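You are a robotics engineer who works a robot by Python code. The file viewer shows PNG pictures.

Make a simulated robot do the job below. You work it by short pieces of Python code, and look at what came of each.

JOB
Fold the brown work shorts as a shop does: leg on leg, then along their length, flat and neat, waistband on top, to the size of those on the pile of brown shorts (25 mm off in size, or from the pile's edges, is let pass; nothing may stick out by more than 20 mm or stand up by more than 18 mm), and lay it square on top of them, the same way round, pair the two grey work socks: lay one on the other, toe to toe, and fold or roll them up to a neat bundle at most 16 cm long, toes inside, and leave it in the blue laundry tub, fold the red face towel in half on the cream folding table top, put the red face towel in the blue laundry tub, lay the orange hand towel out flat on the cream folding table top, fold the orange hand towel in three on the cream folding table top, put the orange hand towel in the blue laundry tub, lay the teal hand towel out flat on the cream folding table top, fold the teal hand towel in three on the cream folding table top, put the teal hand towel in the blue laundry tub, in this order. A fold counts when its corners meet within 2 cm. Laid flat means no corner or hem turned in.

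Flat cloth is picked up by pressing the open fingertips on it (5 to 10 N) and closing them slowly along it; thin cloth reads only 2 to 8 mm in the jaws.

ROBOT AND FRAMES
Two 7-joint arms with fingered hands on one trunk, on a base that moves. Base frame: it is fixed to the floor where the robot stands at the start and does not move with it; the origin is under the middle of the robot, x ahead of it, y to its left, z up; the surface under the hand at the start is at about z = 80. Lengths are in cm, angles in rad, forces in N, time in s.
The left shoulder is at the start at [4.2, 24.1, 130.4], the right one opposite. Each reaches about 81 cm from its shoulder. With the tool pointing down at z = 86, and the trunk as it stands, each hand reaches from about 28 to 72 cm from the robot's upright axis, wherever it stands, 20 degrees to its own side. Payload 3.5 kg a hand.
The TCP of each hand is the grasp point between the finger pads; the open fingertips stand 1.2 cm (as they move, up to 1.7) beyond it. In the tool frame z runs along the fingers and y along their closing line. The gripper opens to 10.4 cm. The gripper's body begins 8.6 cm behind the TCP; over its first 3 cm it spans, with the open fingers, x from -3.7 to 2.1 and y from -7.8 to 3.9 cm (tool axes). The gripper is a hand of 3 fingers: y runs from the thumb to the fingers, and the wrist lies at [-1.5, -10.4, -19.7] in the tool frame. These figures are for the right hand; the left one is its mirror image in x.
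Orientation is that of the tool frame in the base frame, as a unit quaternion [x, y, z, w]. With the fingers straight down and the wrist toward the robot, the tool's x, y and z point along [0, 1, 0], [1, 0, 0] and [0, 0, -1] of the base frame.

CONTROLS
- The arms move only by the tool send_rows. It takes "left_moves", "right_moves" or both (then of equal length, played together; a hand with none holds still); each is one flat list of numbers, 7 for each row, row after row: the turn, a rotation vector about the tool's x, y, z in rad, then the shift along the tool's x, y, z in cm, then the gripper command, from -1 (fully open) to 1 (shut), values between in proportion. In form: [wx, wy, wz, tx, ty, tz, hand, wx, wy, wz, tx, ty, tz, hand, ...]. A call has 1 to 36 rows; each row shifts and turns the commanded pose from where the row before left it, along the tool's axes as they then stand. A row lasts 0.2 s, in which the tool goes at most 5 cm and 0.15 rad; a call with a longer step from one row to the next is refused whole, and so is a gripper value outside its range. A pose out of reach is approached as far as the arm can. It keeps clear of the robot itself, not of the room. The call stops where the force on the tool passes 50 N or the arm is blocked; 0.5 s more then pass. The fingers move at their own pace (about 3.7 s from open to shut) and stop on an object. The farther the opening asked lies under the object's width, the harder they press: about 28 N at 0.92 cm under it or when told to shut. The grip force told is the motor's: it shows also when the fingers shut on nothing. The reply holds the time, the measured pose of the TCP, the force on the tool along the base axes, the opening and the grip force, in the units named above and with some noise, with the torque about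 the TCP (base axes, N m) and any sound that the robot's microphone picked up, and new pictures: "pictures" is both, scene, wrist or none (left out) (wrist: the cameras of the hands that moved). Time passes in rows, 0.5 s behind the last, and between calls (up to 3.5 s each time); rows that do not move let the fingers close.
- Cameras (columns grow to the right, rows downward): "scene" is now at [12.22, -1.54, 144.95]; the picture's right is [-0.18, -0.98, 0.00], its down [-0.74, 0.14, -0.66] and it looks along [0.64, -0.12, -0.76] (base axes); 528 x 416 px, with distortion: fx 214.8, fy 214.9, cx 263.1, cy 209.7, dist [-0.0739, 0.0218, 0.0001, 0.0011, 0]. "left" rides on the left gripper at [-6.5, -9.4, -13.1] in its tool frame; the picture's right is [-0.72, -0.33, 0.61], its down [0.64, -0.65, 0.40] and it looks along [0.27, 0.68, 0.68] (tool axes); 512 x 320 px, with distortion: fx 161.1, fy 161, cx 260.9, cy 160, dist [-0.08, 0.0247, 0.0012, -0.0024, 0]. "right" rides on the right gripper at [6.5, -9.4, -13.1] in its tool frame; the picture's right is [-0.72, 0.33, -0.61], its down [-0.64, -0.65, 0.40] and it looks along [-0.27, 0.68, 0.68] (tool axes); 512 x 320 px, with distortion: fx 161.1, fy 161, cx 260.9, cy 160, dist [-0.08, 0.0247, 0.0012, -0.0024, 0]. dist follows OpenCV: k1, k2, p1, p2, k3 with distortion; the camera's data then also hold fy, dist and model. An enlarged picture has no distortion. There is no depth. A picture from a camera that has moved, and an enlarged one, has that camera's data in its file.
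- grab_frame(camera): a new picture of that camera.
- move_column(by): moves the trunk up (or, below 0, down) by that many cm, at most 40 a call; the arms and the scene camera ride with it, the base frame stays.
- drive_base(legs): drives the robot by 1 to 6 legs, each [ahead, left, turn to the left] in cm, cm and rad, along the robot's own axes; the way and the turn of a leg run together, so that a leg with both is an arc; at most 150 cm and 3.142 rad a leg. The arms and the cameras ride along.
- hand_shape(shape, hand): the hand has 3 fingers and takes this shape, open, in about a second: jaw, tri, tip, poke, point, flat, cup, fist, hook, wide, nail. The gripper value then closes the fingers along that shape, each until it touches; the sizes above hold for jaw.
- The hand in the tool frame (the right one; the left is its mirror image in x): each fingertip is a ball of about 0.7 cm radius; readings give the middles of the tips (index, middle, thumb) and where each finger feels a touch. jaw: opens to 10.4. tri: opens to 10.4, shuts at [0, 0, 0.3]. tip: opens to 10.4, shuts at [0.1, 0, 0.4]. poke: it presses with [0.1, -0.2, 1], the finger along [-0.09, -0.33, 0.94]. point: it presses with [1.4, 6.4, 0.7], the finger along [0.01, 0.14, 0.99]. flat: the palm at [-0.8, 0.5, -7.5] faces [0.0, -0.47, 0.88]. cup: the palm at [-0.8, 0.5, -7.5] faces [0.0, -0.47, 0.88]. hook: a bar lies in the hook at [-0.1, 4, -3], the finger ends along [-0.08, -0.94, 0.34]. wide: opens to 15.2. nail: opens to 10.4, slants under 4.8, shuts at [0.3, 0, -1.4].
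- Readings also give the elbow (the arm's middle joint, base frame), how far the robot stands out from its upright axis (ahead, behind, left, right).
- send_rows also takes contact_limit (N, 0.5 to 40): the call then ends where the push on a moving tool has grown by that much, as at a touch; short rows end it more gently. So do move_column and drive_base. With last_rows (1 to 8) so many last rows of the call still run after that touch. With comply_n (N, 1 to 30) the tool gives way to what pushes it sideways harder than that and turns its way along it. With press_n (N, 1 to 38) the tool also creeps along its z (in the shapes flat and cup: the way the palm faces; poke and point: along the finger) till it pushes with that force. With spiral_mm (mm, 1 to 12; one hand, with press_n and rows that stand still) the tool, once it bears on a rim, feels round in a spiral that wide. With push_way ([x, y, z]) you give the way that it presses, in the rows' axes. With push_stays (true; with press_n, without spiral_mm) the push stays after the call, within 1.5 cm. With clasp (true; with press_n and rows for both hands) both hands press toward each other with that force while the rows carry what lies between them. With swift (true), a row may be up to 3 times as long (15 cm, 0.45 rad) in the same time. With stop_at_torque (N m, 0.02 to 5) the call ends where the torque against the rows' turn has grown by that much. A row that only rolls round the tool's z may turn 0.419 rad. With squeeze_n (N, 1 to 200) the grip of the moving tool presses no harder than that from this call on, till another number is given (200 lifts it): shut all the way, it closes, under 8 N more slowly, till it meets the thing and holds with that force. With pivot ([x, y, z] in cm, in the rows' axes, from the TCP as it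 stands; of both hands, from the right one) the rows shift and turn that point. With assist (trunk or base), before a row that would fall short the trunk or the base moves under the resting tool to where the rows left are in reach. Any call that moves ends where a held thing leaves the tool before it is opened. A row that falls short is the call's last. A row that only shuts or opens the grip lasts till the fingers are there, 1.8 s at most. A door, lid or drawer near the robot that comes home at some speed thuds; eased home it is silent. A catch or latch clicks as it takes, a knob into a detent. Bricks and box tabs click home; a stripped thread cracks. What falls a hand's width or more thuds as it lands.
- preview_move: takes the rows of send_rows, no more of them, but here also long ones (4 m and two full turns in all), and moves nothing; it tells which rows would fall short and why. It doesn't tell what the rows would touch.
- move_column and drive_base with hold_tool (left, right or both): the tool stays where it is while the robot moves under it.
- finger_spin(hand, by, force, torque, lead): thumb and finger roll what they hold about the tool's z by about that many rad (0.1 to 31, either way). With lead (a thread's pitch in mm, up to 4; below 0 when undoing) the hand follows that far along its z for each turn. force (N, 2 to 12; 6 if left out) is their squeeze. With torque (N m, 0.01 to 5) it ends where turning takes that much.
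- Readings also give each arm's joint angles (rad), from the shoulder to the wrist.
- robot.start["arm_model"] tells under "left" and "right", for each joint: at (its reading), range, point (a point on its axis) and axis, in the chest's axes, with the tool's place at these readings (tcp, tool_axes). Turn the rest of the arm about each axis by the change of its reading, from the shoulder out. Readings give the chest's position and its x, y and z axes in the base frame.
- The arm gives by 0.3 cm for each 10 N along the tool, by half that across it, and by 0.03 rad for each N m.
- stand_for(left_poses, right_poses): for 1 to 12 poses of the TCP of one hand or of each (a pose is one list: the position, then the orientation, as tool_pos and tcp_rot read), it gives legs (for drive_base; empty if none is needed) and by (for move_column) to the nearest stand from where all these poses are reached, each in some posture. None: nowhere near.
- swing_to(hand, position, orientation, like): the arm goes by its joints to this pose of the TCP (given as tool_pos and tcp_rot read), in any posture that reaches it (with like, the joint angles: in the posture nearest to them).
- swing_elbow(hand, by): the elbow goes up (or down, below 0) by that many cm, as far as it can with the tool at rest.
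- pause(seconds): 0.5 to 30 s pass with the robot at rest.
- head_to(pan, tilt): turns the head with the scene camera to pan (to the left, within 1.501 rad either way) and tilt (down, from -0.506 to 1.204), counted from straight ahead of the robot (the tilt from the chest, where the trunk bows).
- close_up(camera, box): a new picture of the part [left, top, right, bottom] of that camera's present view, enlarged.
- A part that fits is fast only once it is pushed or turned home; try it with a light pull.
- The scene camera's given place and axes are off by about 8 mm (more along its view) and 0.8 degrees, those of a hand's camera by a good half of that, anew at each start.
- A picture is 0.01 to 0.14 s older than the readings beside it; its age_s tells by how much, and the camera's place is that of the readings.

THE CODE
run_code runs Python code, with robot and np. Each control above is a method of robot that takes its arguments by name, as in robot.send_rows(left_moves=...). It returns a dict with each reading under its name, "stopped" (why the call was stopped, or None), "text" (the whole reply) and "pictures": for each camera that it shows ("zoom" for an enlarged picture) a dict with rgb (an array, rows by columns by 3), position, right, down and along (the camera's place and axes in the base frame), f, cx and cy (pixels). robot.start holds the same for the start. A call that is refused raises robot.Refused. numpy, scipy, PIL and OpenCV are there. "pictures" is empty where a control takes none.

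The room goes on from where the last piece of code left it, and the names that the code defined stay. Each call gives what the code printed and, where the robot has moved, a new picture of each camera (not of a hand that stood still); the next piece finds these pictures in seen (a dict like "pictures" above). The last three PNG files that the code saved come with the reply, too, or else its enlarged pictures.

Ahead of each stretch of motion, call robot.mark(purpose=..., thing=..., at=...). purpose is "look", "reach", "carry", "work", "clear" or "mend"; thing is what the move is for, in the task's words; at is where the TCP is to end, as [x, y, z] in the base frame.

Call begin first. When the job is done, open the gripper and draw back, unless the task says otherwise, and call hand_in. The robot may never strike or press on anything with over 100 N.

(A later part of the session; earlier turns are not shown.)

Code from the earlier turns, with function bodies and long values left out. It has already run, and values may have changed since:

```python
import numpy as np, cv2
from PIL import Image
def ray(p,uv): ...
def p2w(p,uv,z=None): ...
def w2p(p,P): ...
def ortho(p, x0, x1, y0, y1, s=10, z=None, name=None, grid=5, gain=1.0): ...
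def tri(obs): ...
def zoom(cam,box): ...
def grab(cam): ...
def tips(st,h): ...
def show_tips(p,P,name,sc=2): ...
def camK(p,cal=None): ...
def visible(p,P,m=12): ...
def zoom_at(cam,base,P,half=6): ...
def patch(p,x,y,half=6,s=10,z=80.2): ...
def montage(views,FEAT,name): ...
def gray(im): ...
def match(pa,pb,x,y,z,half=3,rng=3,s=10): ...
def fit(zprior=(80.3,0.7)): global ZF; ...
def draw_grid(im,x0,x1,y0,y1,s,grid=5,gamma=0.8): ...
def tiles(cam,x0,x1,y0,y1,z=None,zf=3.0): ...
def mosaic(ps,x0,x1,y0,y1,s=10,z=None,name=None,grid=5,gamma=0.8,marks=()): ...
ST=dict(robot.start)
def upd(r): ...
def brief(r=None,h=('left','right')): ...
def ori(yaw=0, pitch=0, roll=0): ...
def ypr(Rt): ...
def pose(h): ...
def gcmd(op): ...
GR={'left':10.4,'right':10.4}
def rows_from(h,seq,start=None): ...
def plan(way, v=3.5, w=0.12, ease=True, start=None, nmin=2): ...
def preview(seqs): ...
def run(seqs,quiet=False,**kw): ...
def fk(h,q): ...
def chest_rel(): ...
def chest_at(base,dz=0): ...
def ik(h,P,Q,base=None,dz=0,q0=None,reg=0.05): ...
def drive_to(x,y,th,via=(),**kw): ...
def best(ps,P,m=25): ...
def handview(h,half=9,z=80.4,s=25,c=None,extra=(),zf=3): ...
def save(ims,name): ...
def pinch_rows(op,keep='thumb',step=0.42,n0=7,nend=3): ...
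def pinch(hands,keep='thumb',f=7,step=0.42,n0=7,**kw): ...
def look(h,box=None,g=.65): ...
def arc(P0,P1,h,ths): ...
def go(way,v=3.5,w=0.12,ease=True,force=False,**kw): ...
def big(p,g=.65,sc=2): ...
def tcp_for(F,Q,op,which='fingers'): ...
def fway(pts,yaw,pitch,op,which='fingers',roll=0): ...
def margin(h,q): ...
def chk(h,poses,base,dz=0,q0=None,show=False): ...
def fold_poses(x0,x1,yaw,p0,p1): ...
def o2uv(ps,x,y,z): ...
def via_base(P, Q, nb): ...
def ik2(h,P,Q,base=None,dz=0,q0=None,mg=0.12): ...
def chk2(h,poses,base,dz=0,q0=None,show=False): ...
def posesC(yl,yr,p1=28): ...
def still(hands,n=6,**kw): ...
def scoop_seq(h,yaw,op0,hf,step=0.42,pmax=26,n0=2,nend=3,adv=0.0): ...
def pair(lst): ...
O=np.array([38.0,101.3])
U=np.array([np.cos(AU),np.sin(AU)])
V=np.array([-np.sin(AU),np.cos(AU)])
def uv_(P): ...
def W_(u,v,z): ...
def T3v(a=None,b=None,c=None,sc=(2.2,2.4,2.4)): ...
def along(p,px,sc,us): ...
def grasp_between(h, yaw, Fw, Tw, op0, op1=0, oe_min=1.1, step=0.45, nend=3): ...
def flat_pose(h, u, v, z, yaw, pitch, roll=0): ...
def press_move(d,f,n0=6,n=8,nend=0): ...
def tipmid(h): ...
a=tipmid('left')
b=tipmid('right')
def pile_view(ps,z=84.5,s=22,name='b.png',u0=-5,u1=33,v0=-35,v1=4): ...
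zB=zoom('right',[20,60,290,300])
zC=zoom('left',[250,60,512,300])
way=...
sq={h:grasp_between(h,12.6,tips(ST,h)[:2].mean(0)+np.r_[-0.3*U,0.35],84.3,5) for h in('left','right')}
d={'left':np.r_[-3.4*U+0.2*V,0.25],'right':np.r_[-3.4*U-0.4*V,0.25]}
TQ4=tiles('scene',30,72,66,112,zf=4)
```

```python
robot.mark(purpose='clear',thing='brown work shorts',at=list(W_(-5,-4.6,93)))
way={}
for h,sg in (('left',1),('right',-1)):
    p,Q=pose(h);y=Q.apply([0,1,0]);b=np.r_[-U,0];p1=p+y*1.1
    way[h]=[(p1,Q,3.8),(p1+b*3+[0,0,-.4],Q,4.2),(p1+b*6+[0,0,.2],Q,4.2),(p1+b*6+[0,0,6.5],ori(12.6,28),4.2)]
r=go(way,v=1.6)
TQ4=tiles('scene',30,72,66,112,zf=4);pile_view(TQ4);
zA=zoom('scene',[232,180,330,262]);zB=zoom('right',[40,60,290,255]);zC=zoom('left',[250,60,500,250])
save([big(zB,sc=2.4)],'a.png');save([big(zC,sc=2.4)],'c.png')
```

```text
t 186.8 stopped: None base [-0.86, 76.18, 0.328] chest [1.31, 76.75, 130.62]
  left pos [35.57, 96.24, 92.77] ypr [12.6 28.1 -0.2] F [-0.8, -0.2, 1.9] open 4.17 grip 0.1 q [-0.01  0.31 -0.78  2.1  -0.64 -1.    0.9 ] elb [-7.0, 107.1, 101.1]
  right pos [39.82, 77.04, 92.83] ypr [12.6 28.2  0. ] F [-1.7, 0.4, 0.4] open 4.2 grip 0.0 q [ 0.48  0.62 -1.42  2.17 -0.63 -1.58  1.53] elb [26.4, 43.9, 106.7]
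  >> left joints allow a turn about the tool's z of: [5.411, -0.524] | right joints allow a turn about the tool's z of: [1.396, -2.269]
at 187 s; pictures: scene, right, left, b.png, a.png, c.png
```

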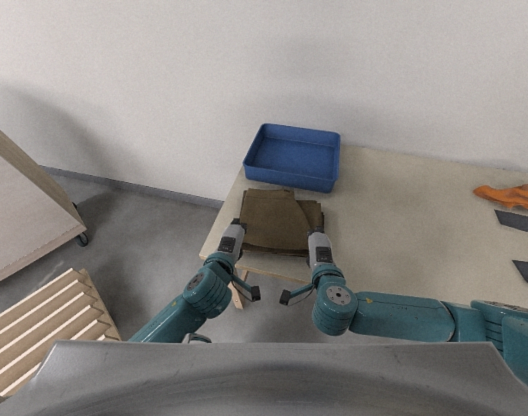

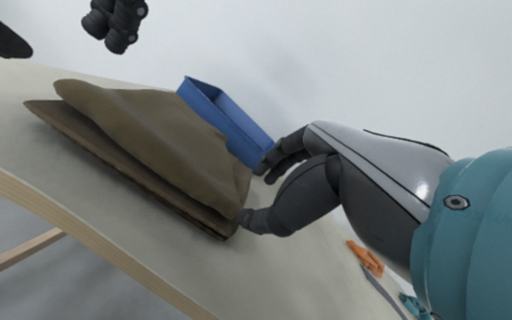

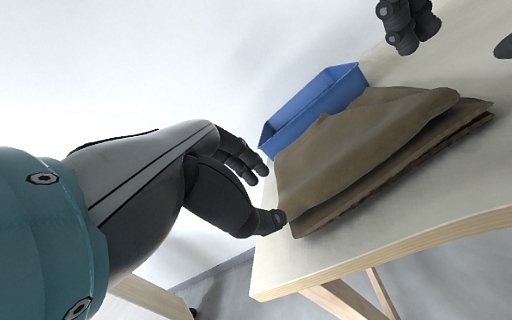

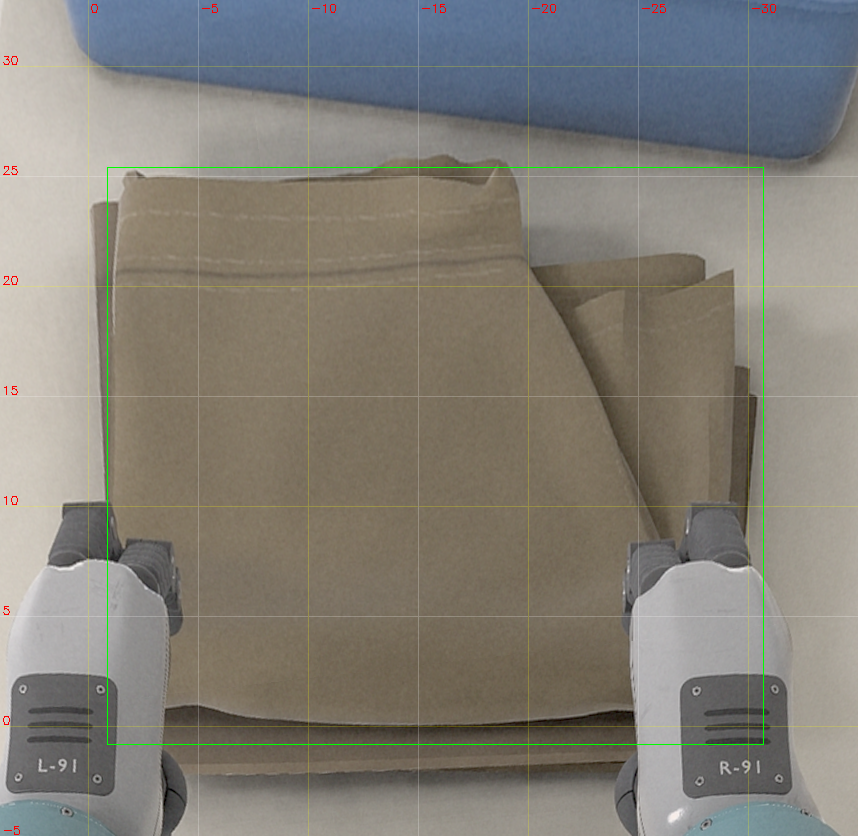

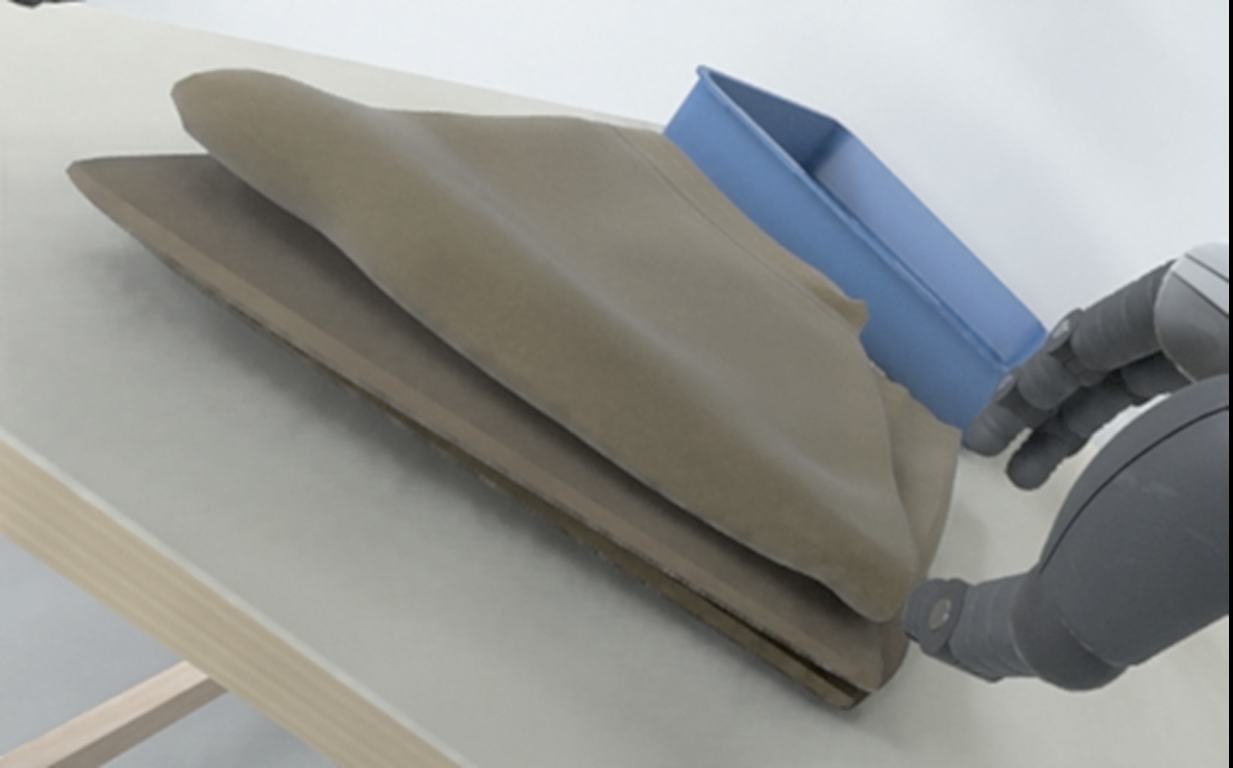

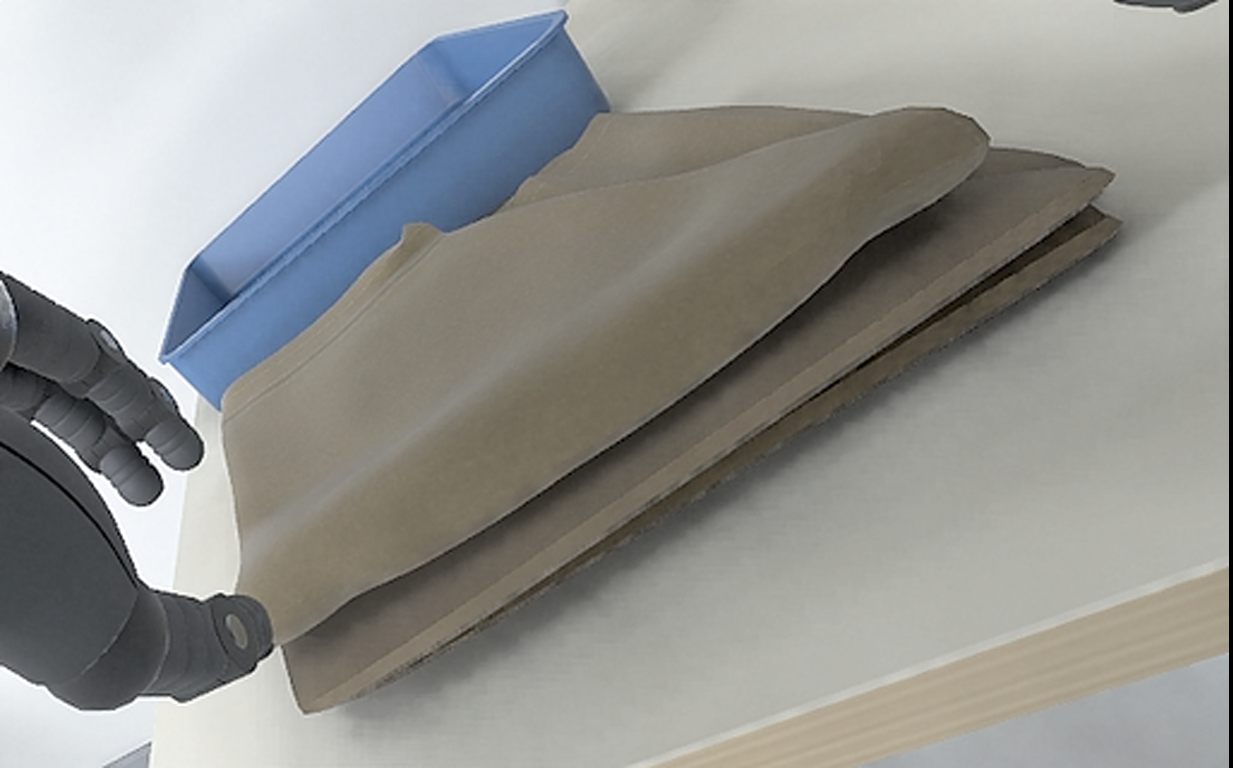

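```python
robot.mark(purpose='work',thing='brown work shorts (press the crease)',at=list(W_(2.4,-4,78)))
upd(robot.move_column(by=-10,hold_tool='both'))
for h in('left','right'):
    upd(robot.hand_shape(shape='flat',hand=h));GR[h]=10.4
brief()
way={'left':[flat_pose('left',3.5,-9,94,-45,26),flat_pose('left',2.5,-12.3,89,-84,26),flat_pose('left',2.5,-12.3,85.8,-84,26)],
     'right':[flat_pose('right',3.5,-20,94,45,26),flat_pose('right',2.5,-16.5,89,84,26),flat_pose('right',2.5,-16.5,85.8,84,26)]}
r=go(way,v=2.4)
r=press_move({h:np.zeros(3) for h in('left','right')},14,n0=16,n=0)
for h in('left','right'): print(h,[uv_(t).round(2).tolist() for t in tips(ST,h)])
TQ4=tiles('scene',30,72,66,112,zf=4);pile_view(TQ4);
```

```text
t 190.4 stopped: None base [-0.86, 76.18, 0.328] chest [3.23, 77.41, 121.77]
  left pos [35.59, 96.29, 92.8] ypr [12.7 28.2 -0.2] F [-1.2, -0.6, 1.9] open 9.6 grip 0.1 q [ 0.09  0.27 -0.78  2.39 -0.55 -1.29  0.68] elb [-3.5, 107.0, 91.9]
  right pos [39.89, 77.08, 92.78] ypr [12.4 28.3  0.1] F [-2.0, 0.4, 0.9] open 9.6 grip 0.1 q [ 0.58  0.6  -1.34  2.46 -0.57 -1.82  1.31] elb [29.6, 45.5, 98.2]
t 194.4 stopped: None base [-0.86, 76.18, 0.328] chest [3.21, 77.4, 121.84]
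  left pos [40.53, 97.58, 79.47] ypr [-71.3  25.9  -0.2] F [-2.1, 0.3, 1.2] open 9.6 grip 0.1 q [ 0.92  0.59 -1.28  1.23  2.26 -0.85 -1.64] elb [11.2, 120.9, 103.7]
  right pos [44.92, 77.6, 79.47] ypr [96.4 26.   0.2] F [-0.1, 0.2, 1.8] open 0.0 grip 0.0 q [ 1.2   0.86 -1.88  1.51 -0.08  0.48  1.01] elb [37.6, 41.5, 110.7]
  >> left joints allow a turn about the tool's z of: [1.92, -1.396] | right joints allow a turn about the tool's z of: [3.665, -4.363]
t 198.3 stopped: None base [-0.86, 76.17, 0.328] chest [3.03, 77.34, 121.85]
  left pos [40.56, 97.35, 77.98] ypr [-71.5  27.5   0.2] F [-2.4, -2.9, 14.8] open 9.6 grip 0.0 q [ 0.88  0.55 -1.24  1.15  2.29 -0.89 -1.72] elb [11.31, 119.7, 102.5]
  right pos [44.86, 77.77, 77.65] ypr [96.7 28.2 -0.1] F [-0.5, 2.2, 14.6] open 0.0 grip 0.1 q [ 1.1   0.82 -1.81  1.41 -0.05  0.55  0.93] elb [37.0, 42.2, 108.6]
  >> left joints allow a turn about the tool's z of: [1.745, -1.396] | right joints allow a turn about the tool's z of: [3.84, -4.189]
left [[1.2, -11.83, 84.58], [3.67, -12.74, 84.65], [-2.04, -7.63, 84.72]]
right [[1.24, -16.95, 84.39], [3.54, -16.16, 84.48], [-2.13, -21.21, 84.45]]
at 198 s; pictures: scene, right, left, b.png
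```

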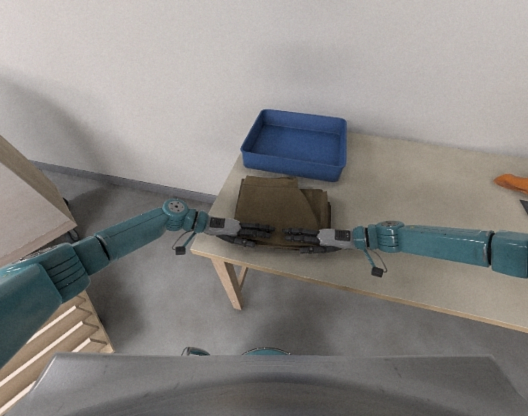

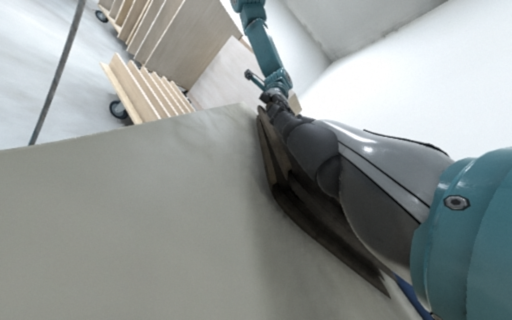

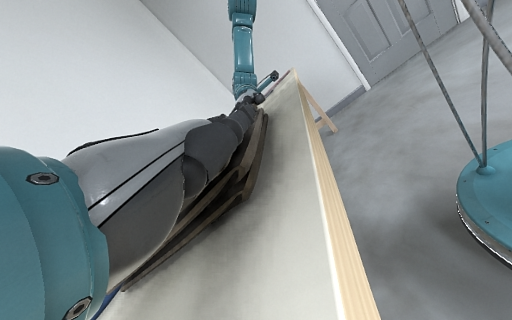

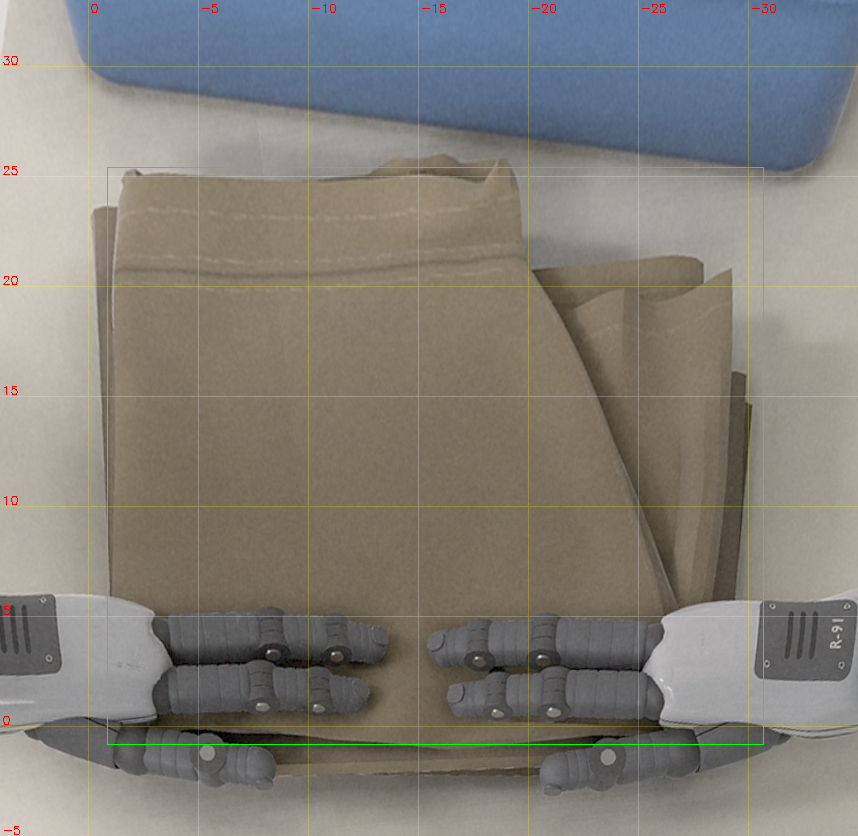

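```python
way={'left':[flat_pose('left',2.5,-12,88.5,-84,26),flat_pose('left',6,-3,94,-50,24)],
     'right':[flat_pose('right',2.5,-16.8,88.5,84,26),flat_pose('right',8,-30,94,30,24)]}
r=go(way,v=2.6)
TQ4=tiles('scene',30,72,66,112,zf=4);pile_view(TQ4);
zA=zoom('scene',[228,170,340,262]);gl=grab('left');gr=grab('right')
def boxfor(p,P,m=6):
    uv=w2p(p,P);h,w=p['rgb'].shape[:2];uv=uv[uv[:,0]>-900];a=np.maximum(uv.min(0)-m,0);b=np.minimum(uv.max(0)+m,[w,h]);return [a[0],a[1],b[0],b[1]]
PB=[W_(u,v,z) for u in(-1,26) for v in(0,-31) for z in (82,87)]
zB=zoom('right',boxfor(gr,PB));zC=zoom('left',boxfor(gl,PB))
save([big(zB,sc=2.4)],'a.png');save([big(zC,sc=2.4)],'c.png')
```

```text
t 201.2 stopped: None base [-0.86, 76.18, 0.328] chest [3.19, 77.4, 121.89]
  left pos [37.88, 104.81, 87.29] ypr [-37.5  22.7   0.6] F [-1.7, 0.4, 1.0] open 0.0 grip 0.0 q [ 1.1   1.07 -1.55  1.94  1.25 -0.18 -0.16] elb [2.5, 129.1, 112.2]
  right pos [46.28, 68.28, 87.41] ypr [43.3 22.5 -2. ] F [-1.2, 0.7, 0.6] open 9.6 grip 0.1 q [ 0.8   1.29 -1.44  2.29 -0.29 -0.67  1.46] elb [29.0, 31.0, 113.3]
  >> left joints allow a turn about the tool's z of: [0.0, 0.0] | right joints allow a turn about the tool's z of: [1.571, -0.873]
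at 201 s; pictures: scene, right, left, b.png, a.png, c.png
```

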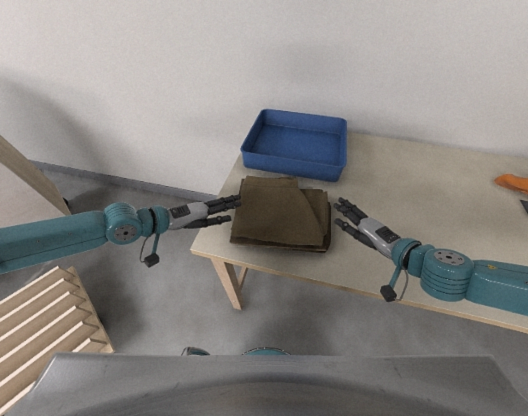

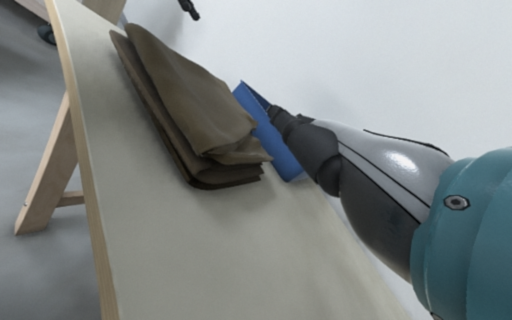

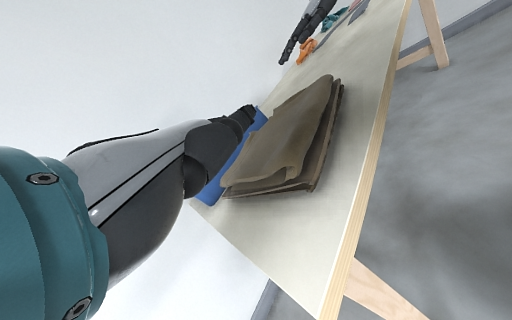

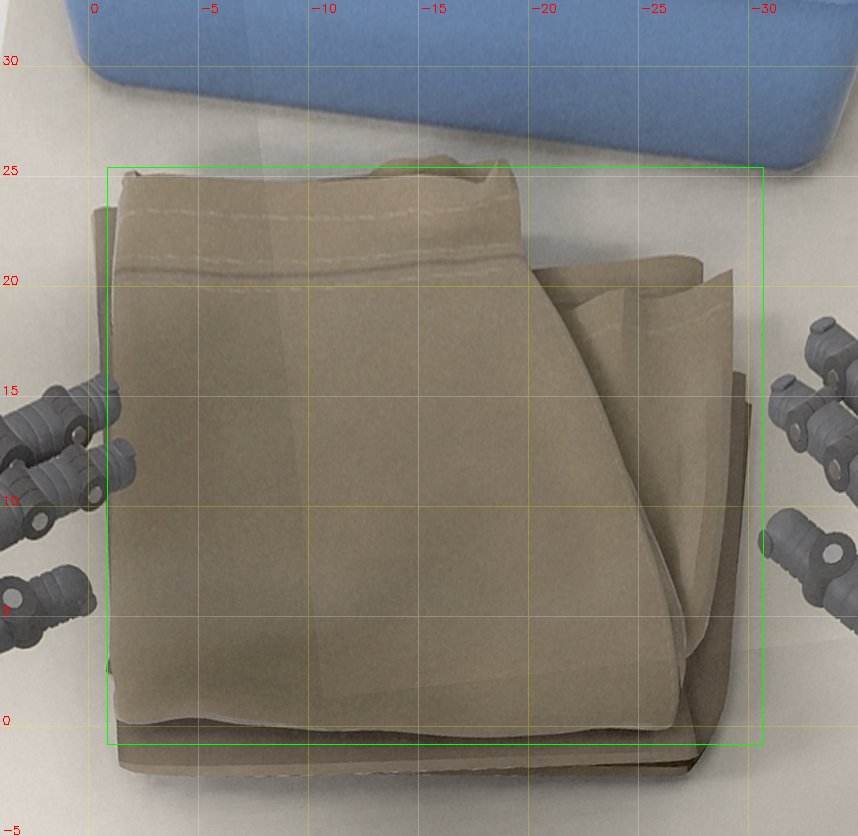

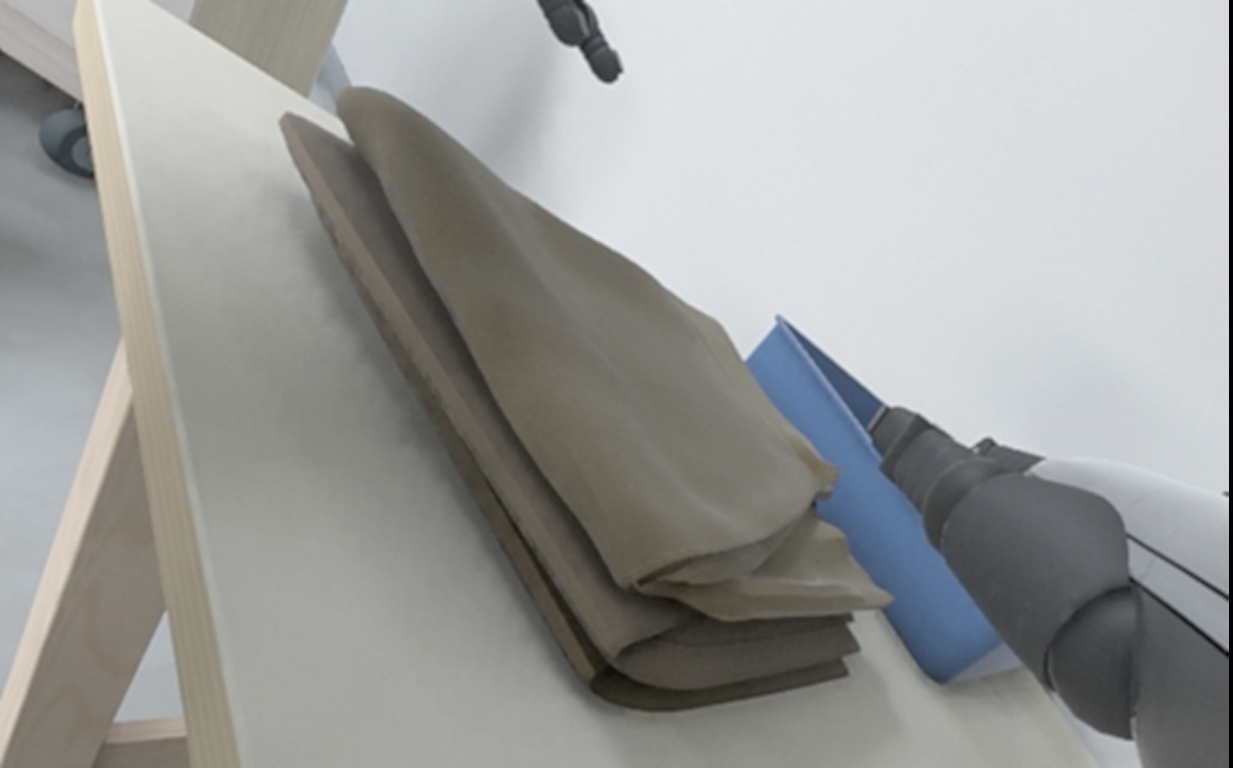

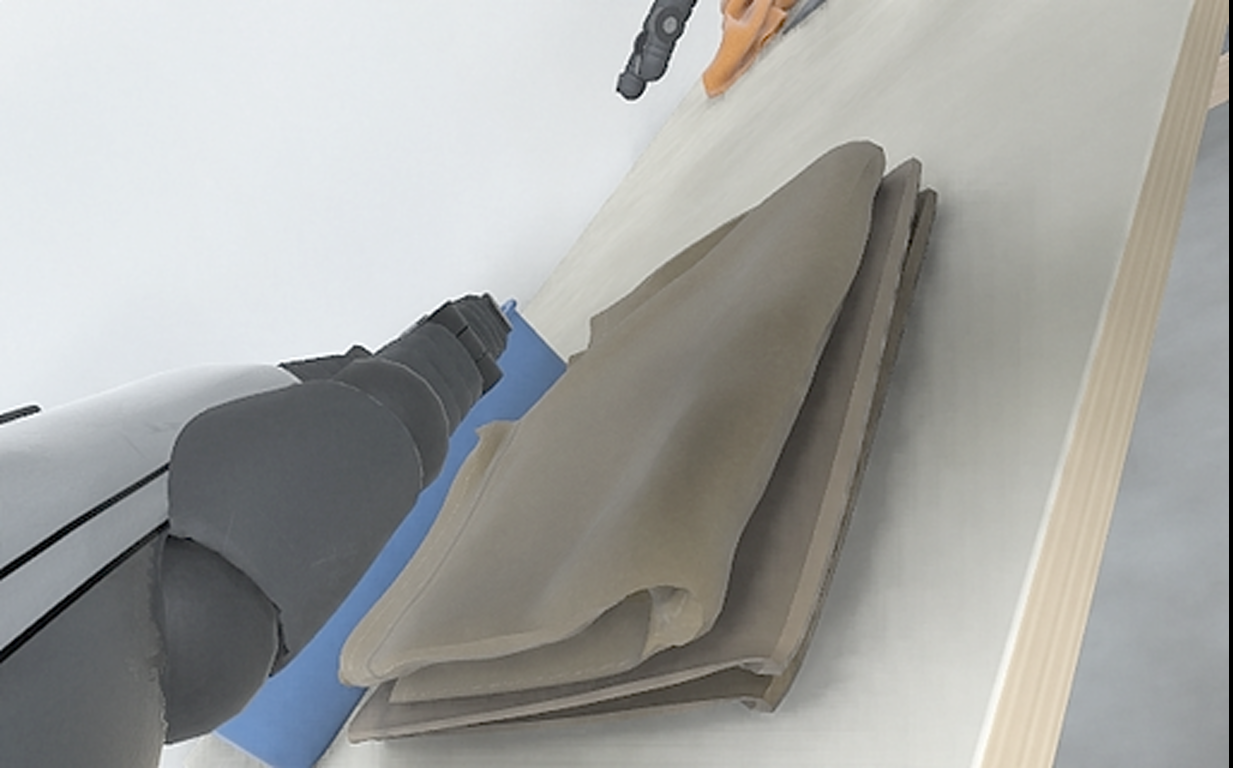

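```python
def at_v(p,px,sc,v):
    c,r_=ray(p,((px[0]+.5)/sc-.5,(px[1]+.5)/sc-.5));r_=r_[0];c_=uv_(c);d=np.array([r_[:2]@U,r_[:2]@V,r_[2]]);return (c_+d*(v-c_[1])/d[1]).round(2)
print('left edge, top layer',[at_v(zC,px,2.4,-1.5).tolist() for px in [(700,595),(665,583),(620,598),(570,628),(500,645),(420,660),(350,662)]])
print('left edge, bottom',[at_v(zC,px,2.4,-1.3).tolist() for px in [(690,640),(600,675),(395,702)]])
print('pile left edge',[at_v(zC,px,2.4,-1.0).tolist() for px in [(775,665),(600,688),(352,735)]])
print('from right',[at_v(zB,px,2.4,-2.5).tolist() for px in [(370,87),(420,112),(510,188),(640,270),(715,318)]])
print('right end',[at_v(zB,px,2.4,v).tolist() for px,v in [((630,583),-26.5),((690,555),-26.7),((760,540),-25)]])
for n,q in {'kink':((835,468),(480,430)),'hem ridge':((843,533),(572,358)),'hem corner':((890,598),(592,318))}.items(): print(n,*T3v(None,*q))
```

```text
left edge, top layer [[0.26, -1.5, 85.07], [0.89, -1.5, 85.75], [2.74, -1.5, 85.62], [5.74, -1.5, 84.89], [9.8, -1.5, 84.8], [15.64, -1.5, 84.91], [21.28, -1.5, 85.75]]
left edge, bottom [[1.66, -1.3, 83.67], [6.4, -1.3, 82.7], [21.5, -1.3, 82.69]]
pile left edge [[-0.44, -1.0, 82.54], [6.53, -1.0, 82.4], [30.3, -1.0, 80.62]]
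from right [[0.53, -2.5, 86.02], [2.27, -2.5, 86.31], [6.73, -2.5, 85.65], [15.61, -2.5, 85.74], [23.47, -2.5, 85.78]]
right end [[0.32, -26.5, 84.07], [1.54, -26.7, 85.83], [8.53, -25.0, 85.05]]
kink [ 23.4  -18.48  86.25] [0.01, 0.01]
hem ridge [ 19.09 -23.93  85.17] [0.02, 0.02]
hem corner [ 20.11 -28.93  84.96] [0.13, 0.13]
at 201 s; pictures: none, as the robot has not moved
```

```python
robot.mark(purpose='work',thing='brown work shorts (press flat)',at=list(W_(2,1,78)))
way={'left':[flat_pose('left',2.4,-6.8,89,-72,24),flat_pose('left',2.1,-7.2,85.6,-76,24)],
     'right':[flat_pose('right',23.5,-18.5,89.5,26,18),flat_pose('right',24.2,-17.9,85.6,26,17)]}
r=go(way,v=2.6)
r=press_move({h:np.zeros(3) for h in('left','right')},12,n0=18,n=0)
for h in('left','right'): print(h,[uv_(t).round(2).tolist() for t in tips(ST,h)])
TQ4=tiles('scene',30,72,66,112,zf=4);pile_view(TQ4,name='c.png');
robot.mark(purpose='clear',thing='brown work shorts',at=[38,105,87])
way={'left':[flat_pose('left',2.1,-7,88.5,-76,24),flat_pose('left',6,-2,93,-52,24)],
     'right':[flat_pose('right',23.8,-18.2,89,26,17),flat_pose('right',11,-31,93,34,24)]}
r=go(way,v=2.8)
TQ4=tiles('scene',30,72,66,112,zf=4);i1=pile_view(TQ4,name=None);
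gl=grab('left');gr=grab('right');zB=zoom('right',boxfor(gr,PB));zC=zoom('left',boxfor(gl,PB))
save([i1,np.array(Image.open('c.png'))],'b.png')
save([big(zB,sc=2.4)],'a.png');save([big(zC,sc=2.4)],'c.png')
```

```text
t 204.0 stopped: None base [-0.86, 76.18, 0.328] chest [3.2, 77.4, 121.81]
  left pos [37.98, 102.13, 79.51] ypr [-63.6  24.1   0.3] F [-2.0, 0.6, 3.3] open 0.0 grip 0.2 q [ 0.85  0.77 -1.25  1.42  2.25 -0.72 -1.57] elb [6.5, 124.2, 104.7]
  right pos [58.41, 83.4, 80.48] ypr [38.6 17.   0.2] F [-0.8, 0.5, 1.2] open 9.6 grip 0.0 q [ 1.05  0.62 -1.5   1.53  0.12 -0.64  1.23] elb [37.9, 47.8, 106.2]
  >> left joints allow a turn about the tool's z of: [2.269, -0.524] | right joints allow a turn about the tool's z of: [2.443, -1.92]
t 208.2 stopped: None base [-0.86, 76.18, 0.328] chest [3.04, 77.35, 121.82]
  left pos [37.95, 102.05, 78.88] ypr [-63.5  25.8   0.2] F [-2.2, 0.2, 11.9] open 9.6 grip 0.1 q [ 0.81  0.75 -1.22  1.37  2.28 -0.75 -1.64] elb [6.4, 123.6, 103.8]
  right pos [58.18, 83.35, 78.74] ypr [38.8 19.5  0.1] F [-2.0, 0.2, 13.3] open 0.0 grip 0.0 q [ 0.96  0.6  -1.45  1.48 -0.01 -0.59  1.28] elb [36.7, 47.9, 104.3]
  >> left joints allow a turn about the tool's z of: [2.094, -1.222] | right joints allow a turn about the tool's z of: [2.443, -1.745]
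left [[0.91, -6.88, 85.17], [3.27, -7.43, 85.28], [-3.03, -3.14, 85.54]]
right [[22.78, -17.23, 84.37], [24.71, -18.8, 84.06], [17.27, -16.65, 85.07]]
t 211.2 stopped: None base [-0.85, 76.18, 0.328] chest [3.23, 77.41, 121.83]
  left pos [37.91, 105.91, 86.28] ypr [-39.8  22.    0.5] F [-1.8, 0.2, 0.8] open 0.0 grip 0.0 q [ 1.14  1.06 -1.6   1.87  1.77 -0.18 -0.69] elb [2.9, 129.1, 112.6]
  right pos [49.83, 67.37, 86.68] ypr [46.3 21.4  0.3] F [-0.8, 1.1, 0.8] open 9.6 grip 0.1 q [ 0.83  1.3  -1.38  2.12 -0.11 -0.42  1.33] elb [29.2, 31.1, 113.7]
  >> left joints allow a turn about the tool's z of: [0.0, 0.0] | right joints allow a turn about the tool's z of: [2.269, -5.061]
at 211 s; pictures: scene, right, left, b.png, a.png, c.png
```

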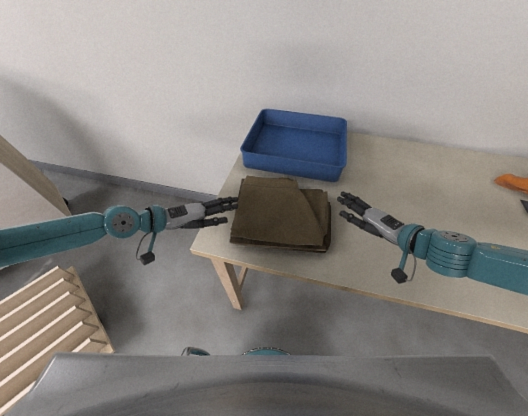

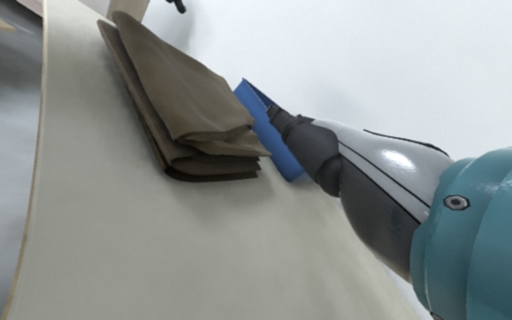

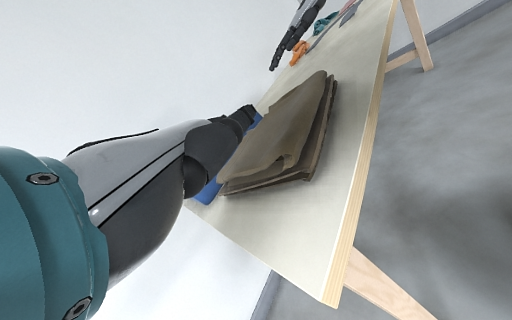

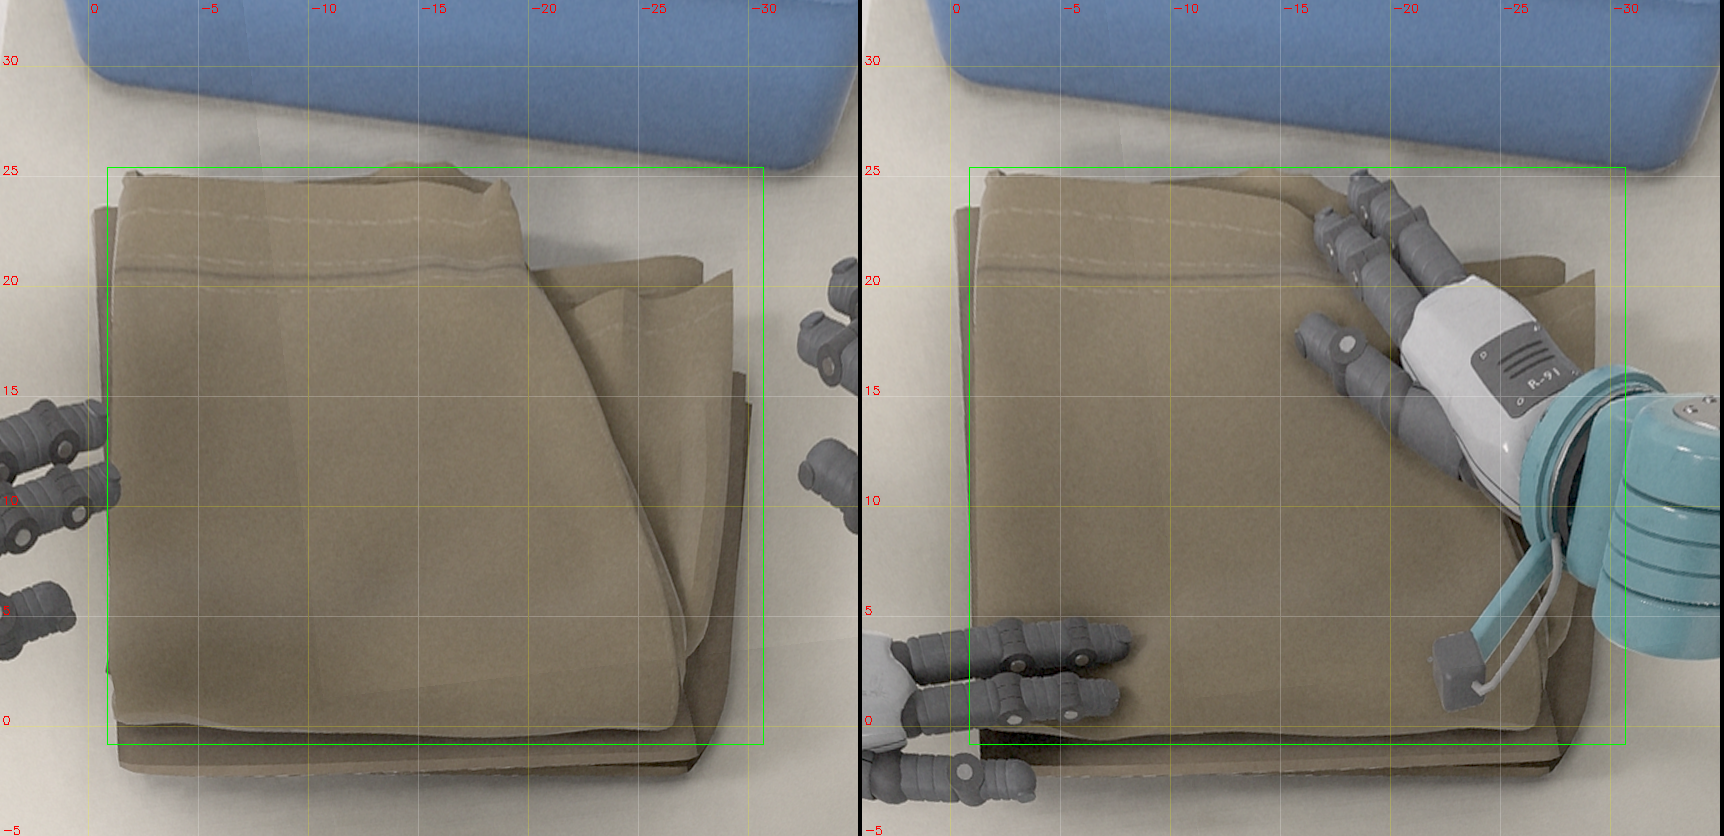

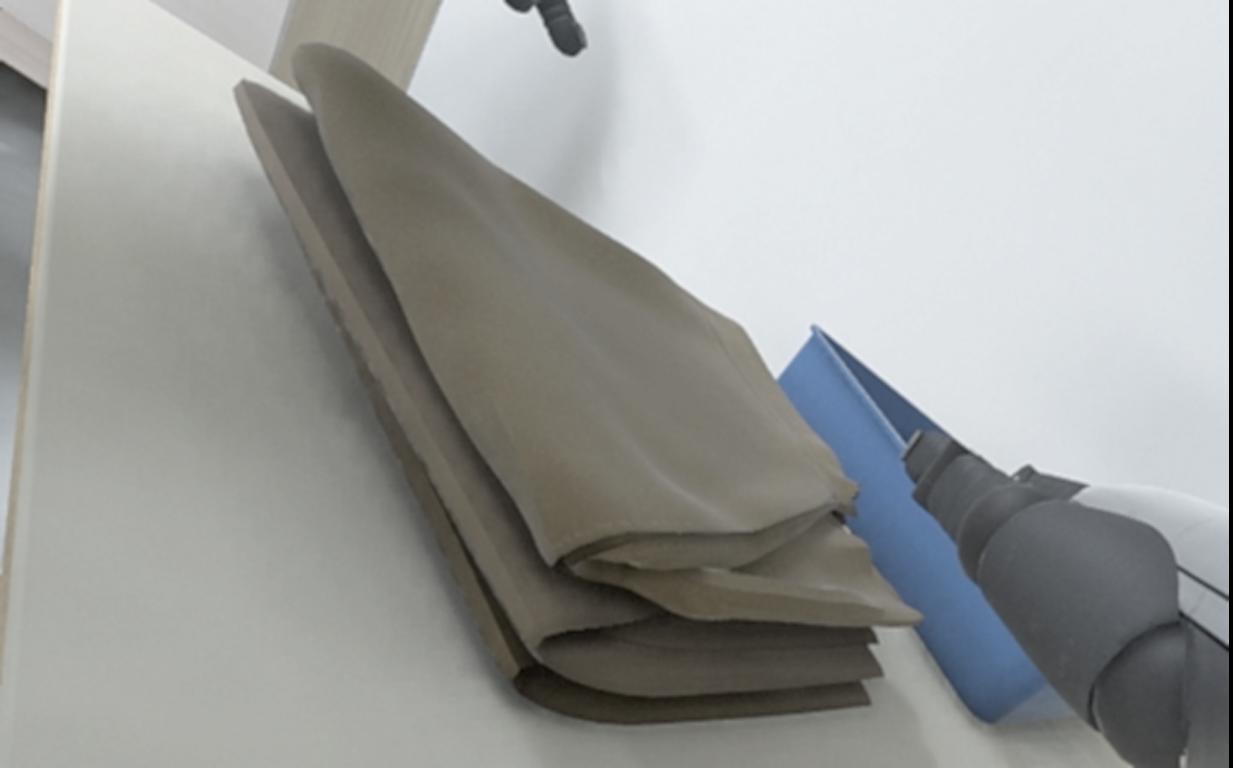

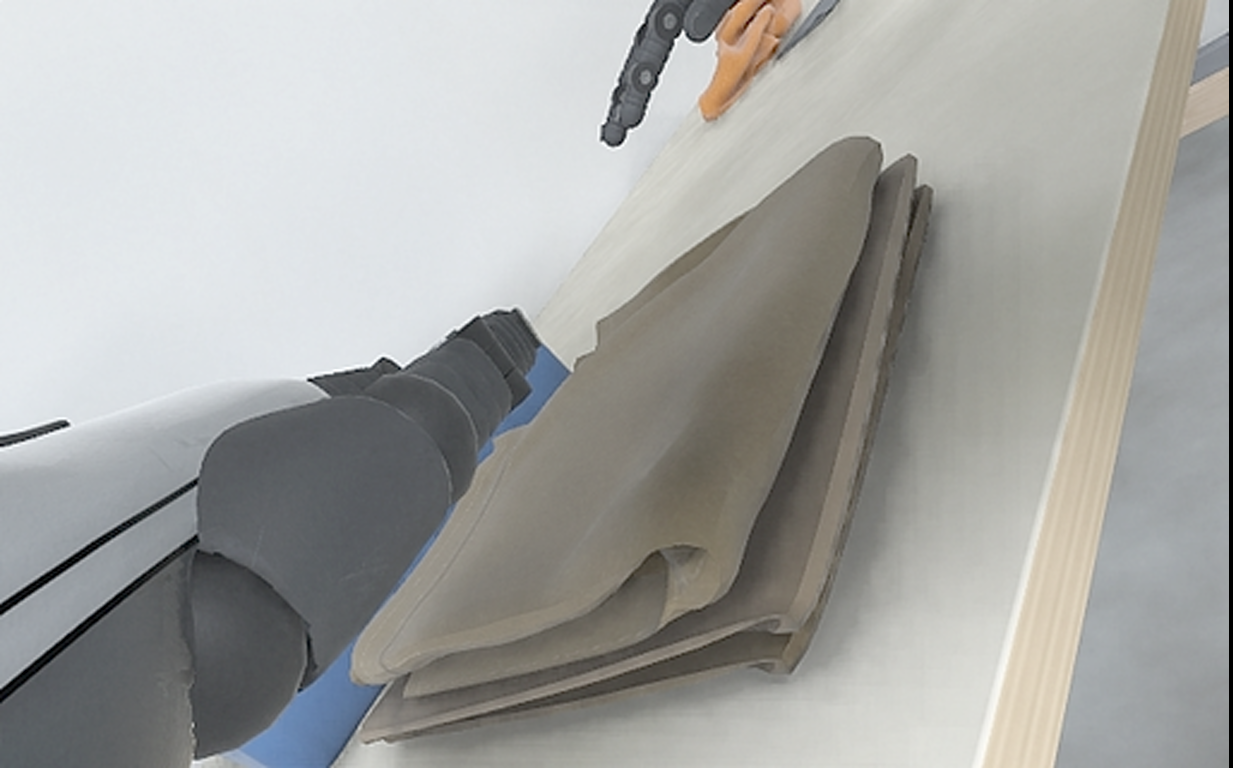

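```python
robot.mark(purpose='mend',thing='brown work shorts (hem corner)',at=list(W_(20.7,-29,83)))
NB=(13,57,0.35)
print(chk2('right',[(W_(20.6,-34,84),ori(92,42)),(W_(20.6,-27.5,83),ori(92,42))],NB,show=True))
PR,QR=via_base(W_(18,-40,92),ori(80,36),NB);print(PR,ypr(QR))
PL,QL=via_base([62,98,100],ori(15,15),NB);print(PL,ypr(QL))
way={'left':[(pose('left')[0]+[3,2,7],ori(-20,20),10.4),(PL,QL,10.4)],'right':[(pose('right')[0]+[3,2,3],ori(60,28),10.4),(PR,QR,10.4)]}
sq=plan(way,v=3.5);preview(sq)
```

```text
right [65.5 72.6 84. ] [ 0.66  0.3  -0.58  1.09  1.95 -0.9  -1.58] 0.0 [45.81 35.42 97.68]
    right [64.1 79.  83. ] [ 0.76  0.2  -0.77  0.94  2.08 -0.77 -1.67] 0.0 [46.95 39.58 98.8 ]
0.0
[50.63 84.24 92.  ] [78.74 36.    0.  ]
[ 49.04 116.09 100.  ] [13.74 15.    0.  ]
preview: every row is in reach
left fingertips at the last pose, as now bent (base frame): [[57.7, 117.0, 104.9], [58.2, 119.4, 104.7], [54.0, 113.2, 106.0]]
right fingertips at the last pose, as now bent (base frame): [[50.7, 90.7, 99.7], [53.2, 91.4, 99.8], [47.1, 86.8, 99.1]]
at 211 s; pictures: scene
```

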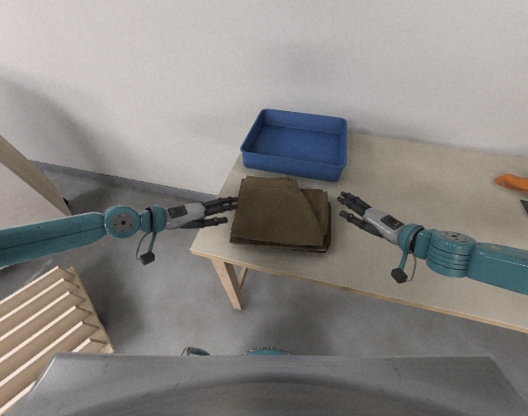

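```python
way={'left':[(pose('left')[0]+[4,2,7],ori(-15,20),10.4),([48,113,99],ori(14,15),10.4)],'right':[(pose('right')[0]+[3,-1,2.5],ori(58,28),10.4),(W_(14,-42,91),ori(72,34),10.4)]}
r=go(way,v=3.5)
for h in('left','right'):
    upd(robot.hand_shape(shape='jaw',hand=h));GR[h]=10.4
r=drive_to(*NB,hold_tool='right')
r=go({'right':[(W_(19,-38,85.5),ori(92,42),5.5)]},v=2.5)
TQ5=tiles('scene',30,72,66,112,zf=4);pile_view(TQ5,z=83.5)
gr=grab('right');zB=zoom('right',boxfor(gr,[W_(u,v,z) for u in(10,26) for v in(-20,-32) for z in (80,87)]));save([big(zB,sc=2.4,g=.55)],'a.png')
```

```text
t 213.8 stopped: None base [-0.86, 76.18, 0.328] chest [3.21, 77.41, 121.85]
  left pos [47.92, 112.98, 99.05] ypr [14.1 14.9  0.1] F [-0.7, -0.2, 1.0] open 0.0 grip 0.0 q [ 1.08  0.77 -1.    1.94  0.49 -1.26  0.94] elb [9.9, 125.5, 109.5]
  right pos [60.79, 63.4, 91.03] ypr [71.8 34.1  0.2] F [-1.1, 0.7, 0.7] open 9.6 grip 0.0 q [ 0.97  1.16 -1.25  1.35 -0.26  0.69  1.35] elb [32.6, 34.0, 112.7]
  >> left joints allow a turn about the tool's z of: [3.491, -1.047] | right joints allow a turn about the tool's z of: [3.665, -4.887]
legs [[6.693, -22.698, 0.022]]
t 221.3 stopped: None base [13.03, 56.75, 0.36] chest [17.1, 58.31, 121.85]
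  left pos [60.97, 94.93, 99.03] ypr [15.4 15.   0.2] F [-0.8, -0.1, 1.1] open 9.94 grip 0.1 q [ 1.08  0.77 -1.    1.94  0.49 -1.25  0.94] elb [22.6, 106.6, 109.5]
  right pos [60.83, 63.42, 91.02] ypr [72.2 34.1  0.1] F [-0.7, 0.3, 0.9] open 10.23 grip 0.1 q [ 1.07  1.03 -1.54  2.01 -0.32 -0.15  1.42] elb [49.7, 18.8, 111.2]
t 224.0 stopped: None base [13.04, 56.74, 0.36] chest [17.1, 58.32, 121.85]
  right pos [64.84, 68.36, 85.56] ypr [92.1 42.1  0.1] F [-0.6, 0.6, 0.6] open 5.33 grip 0.2 q [ 0.91  0.66 -1.26  1.27 -0.36  0.63  1.22] elb [50.6, 27.8, 104.3]
  >> right joints allow a turn about the tool's z of: [4.014, -4.363]
at 224 s; pictures: scene, right, left, b.png, a.png
```

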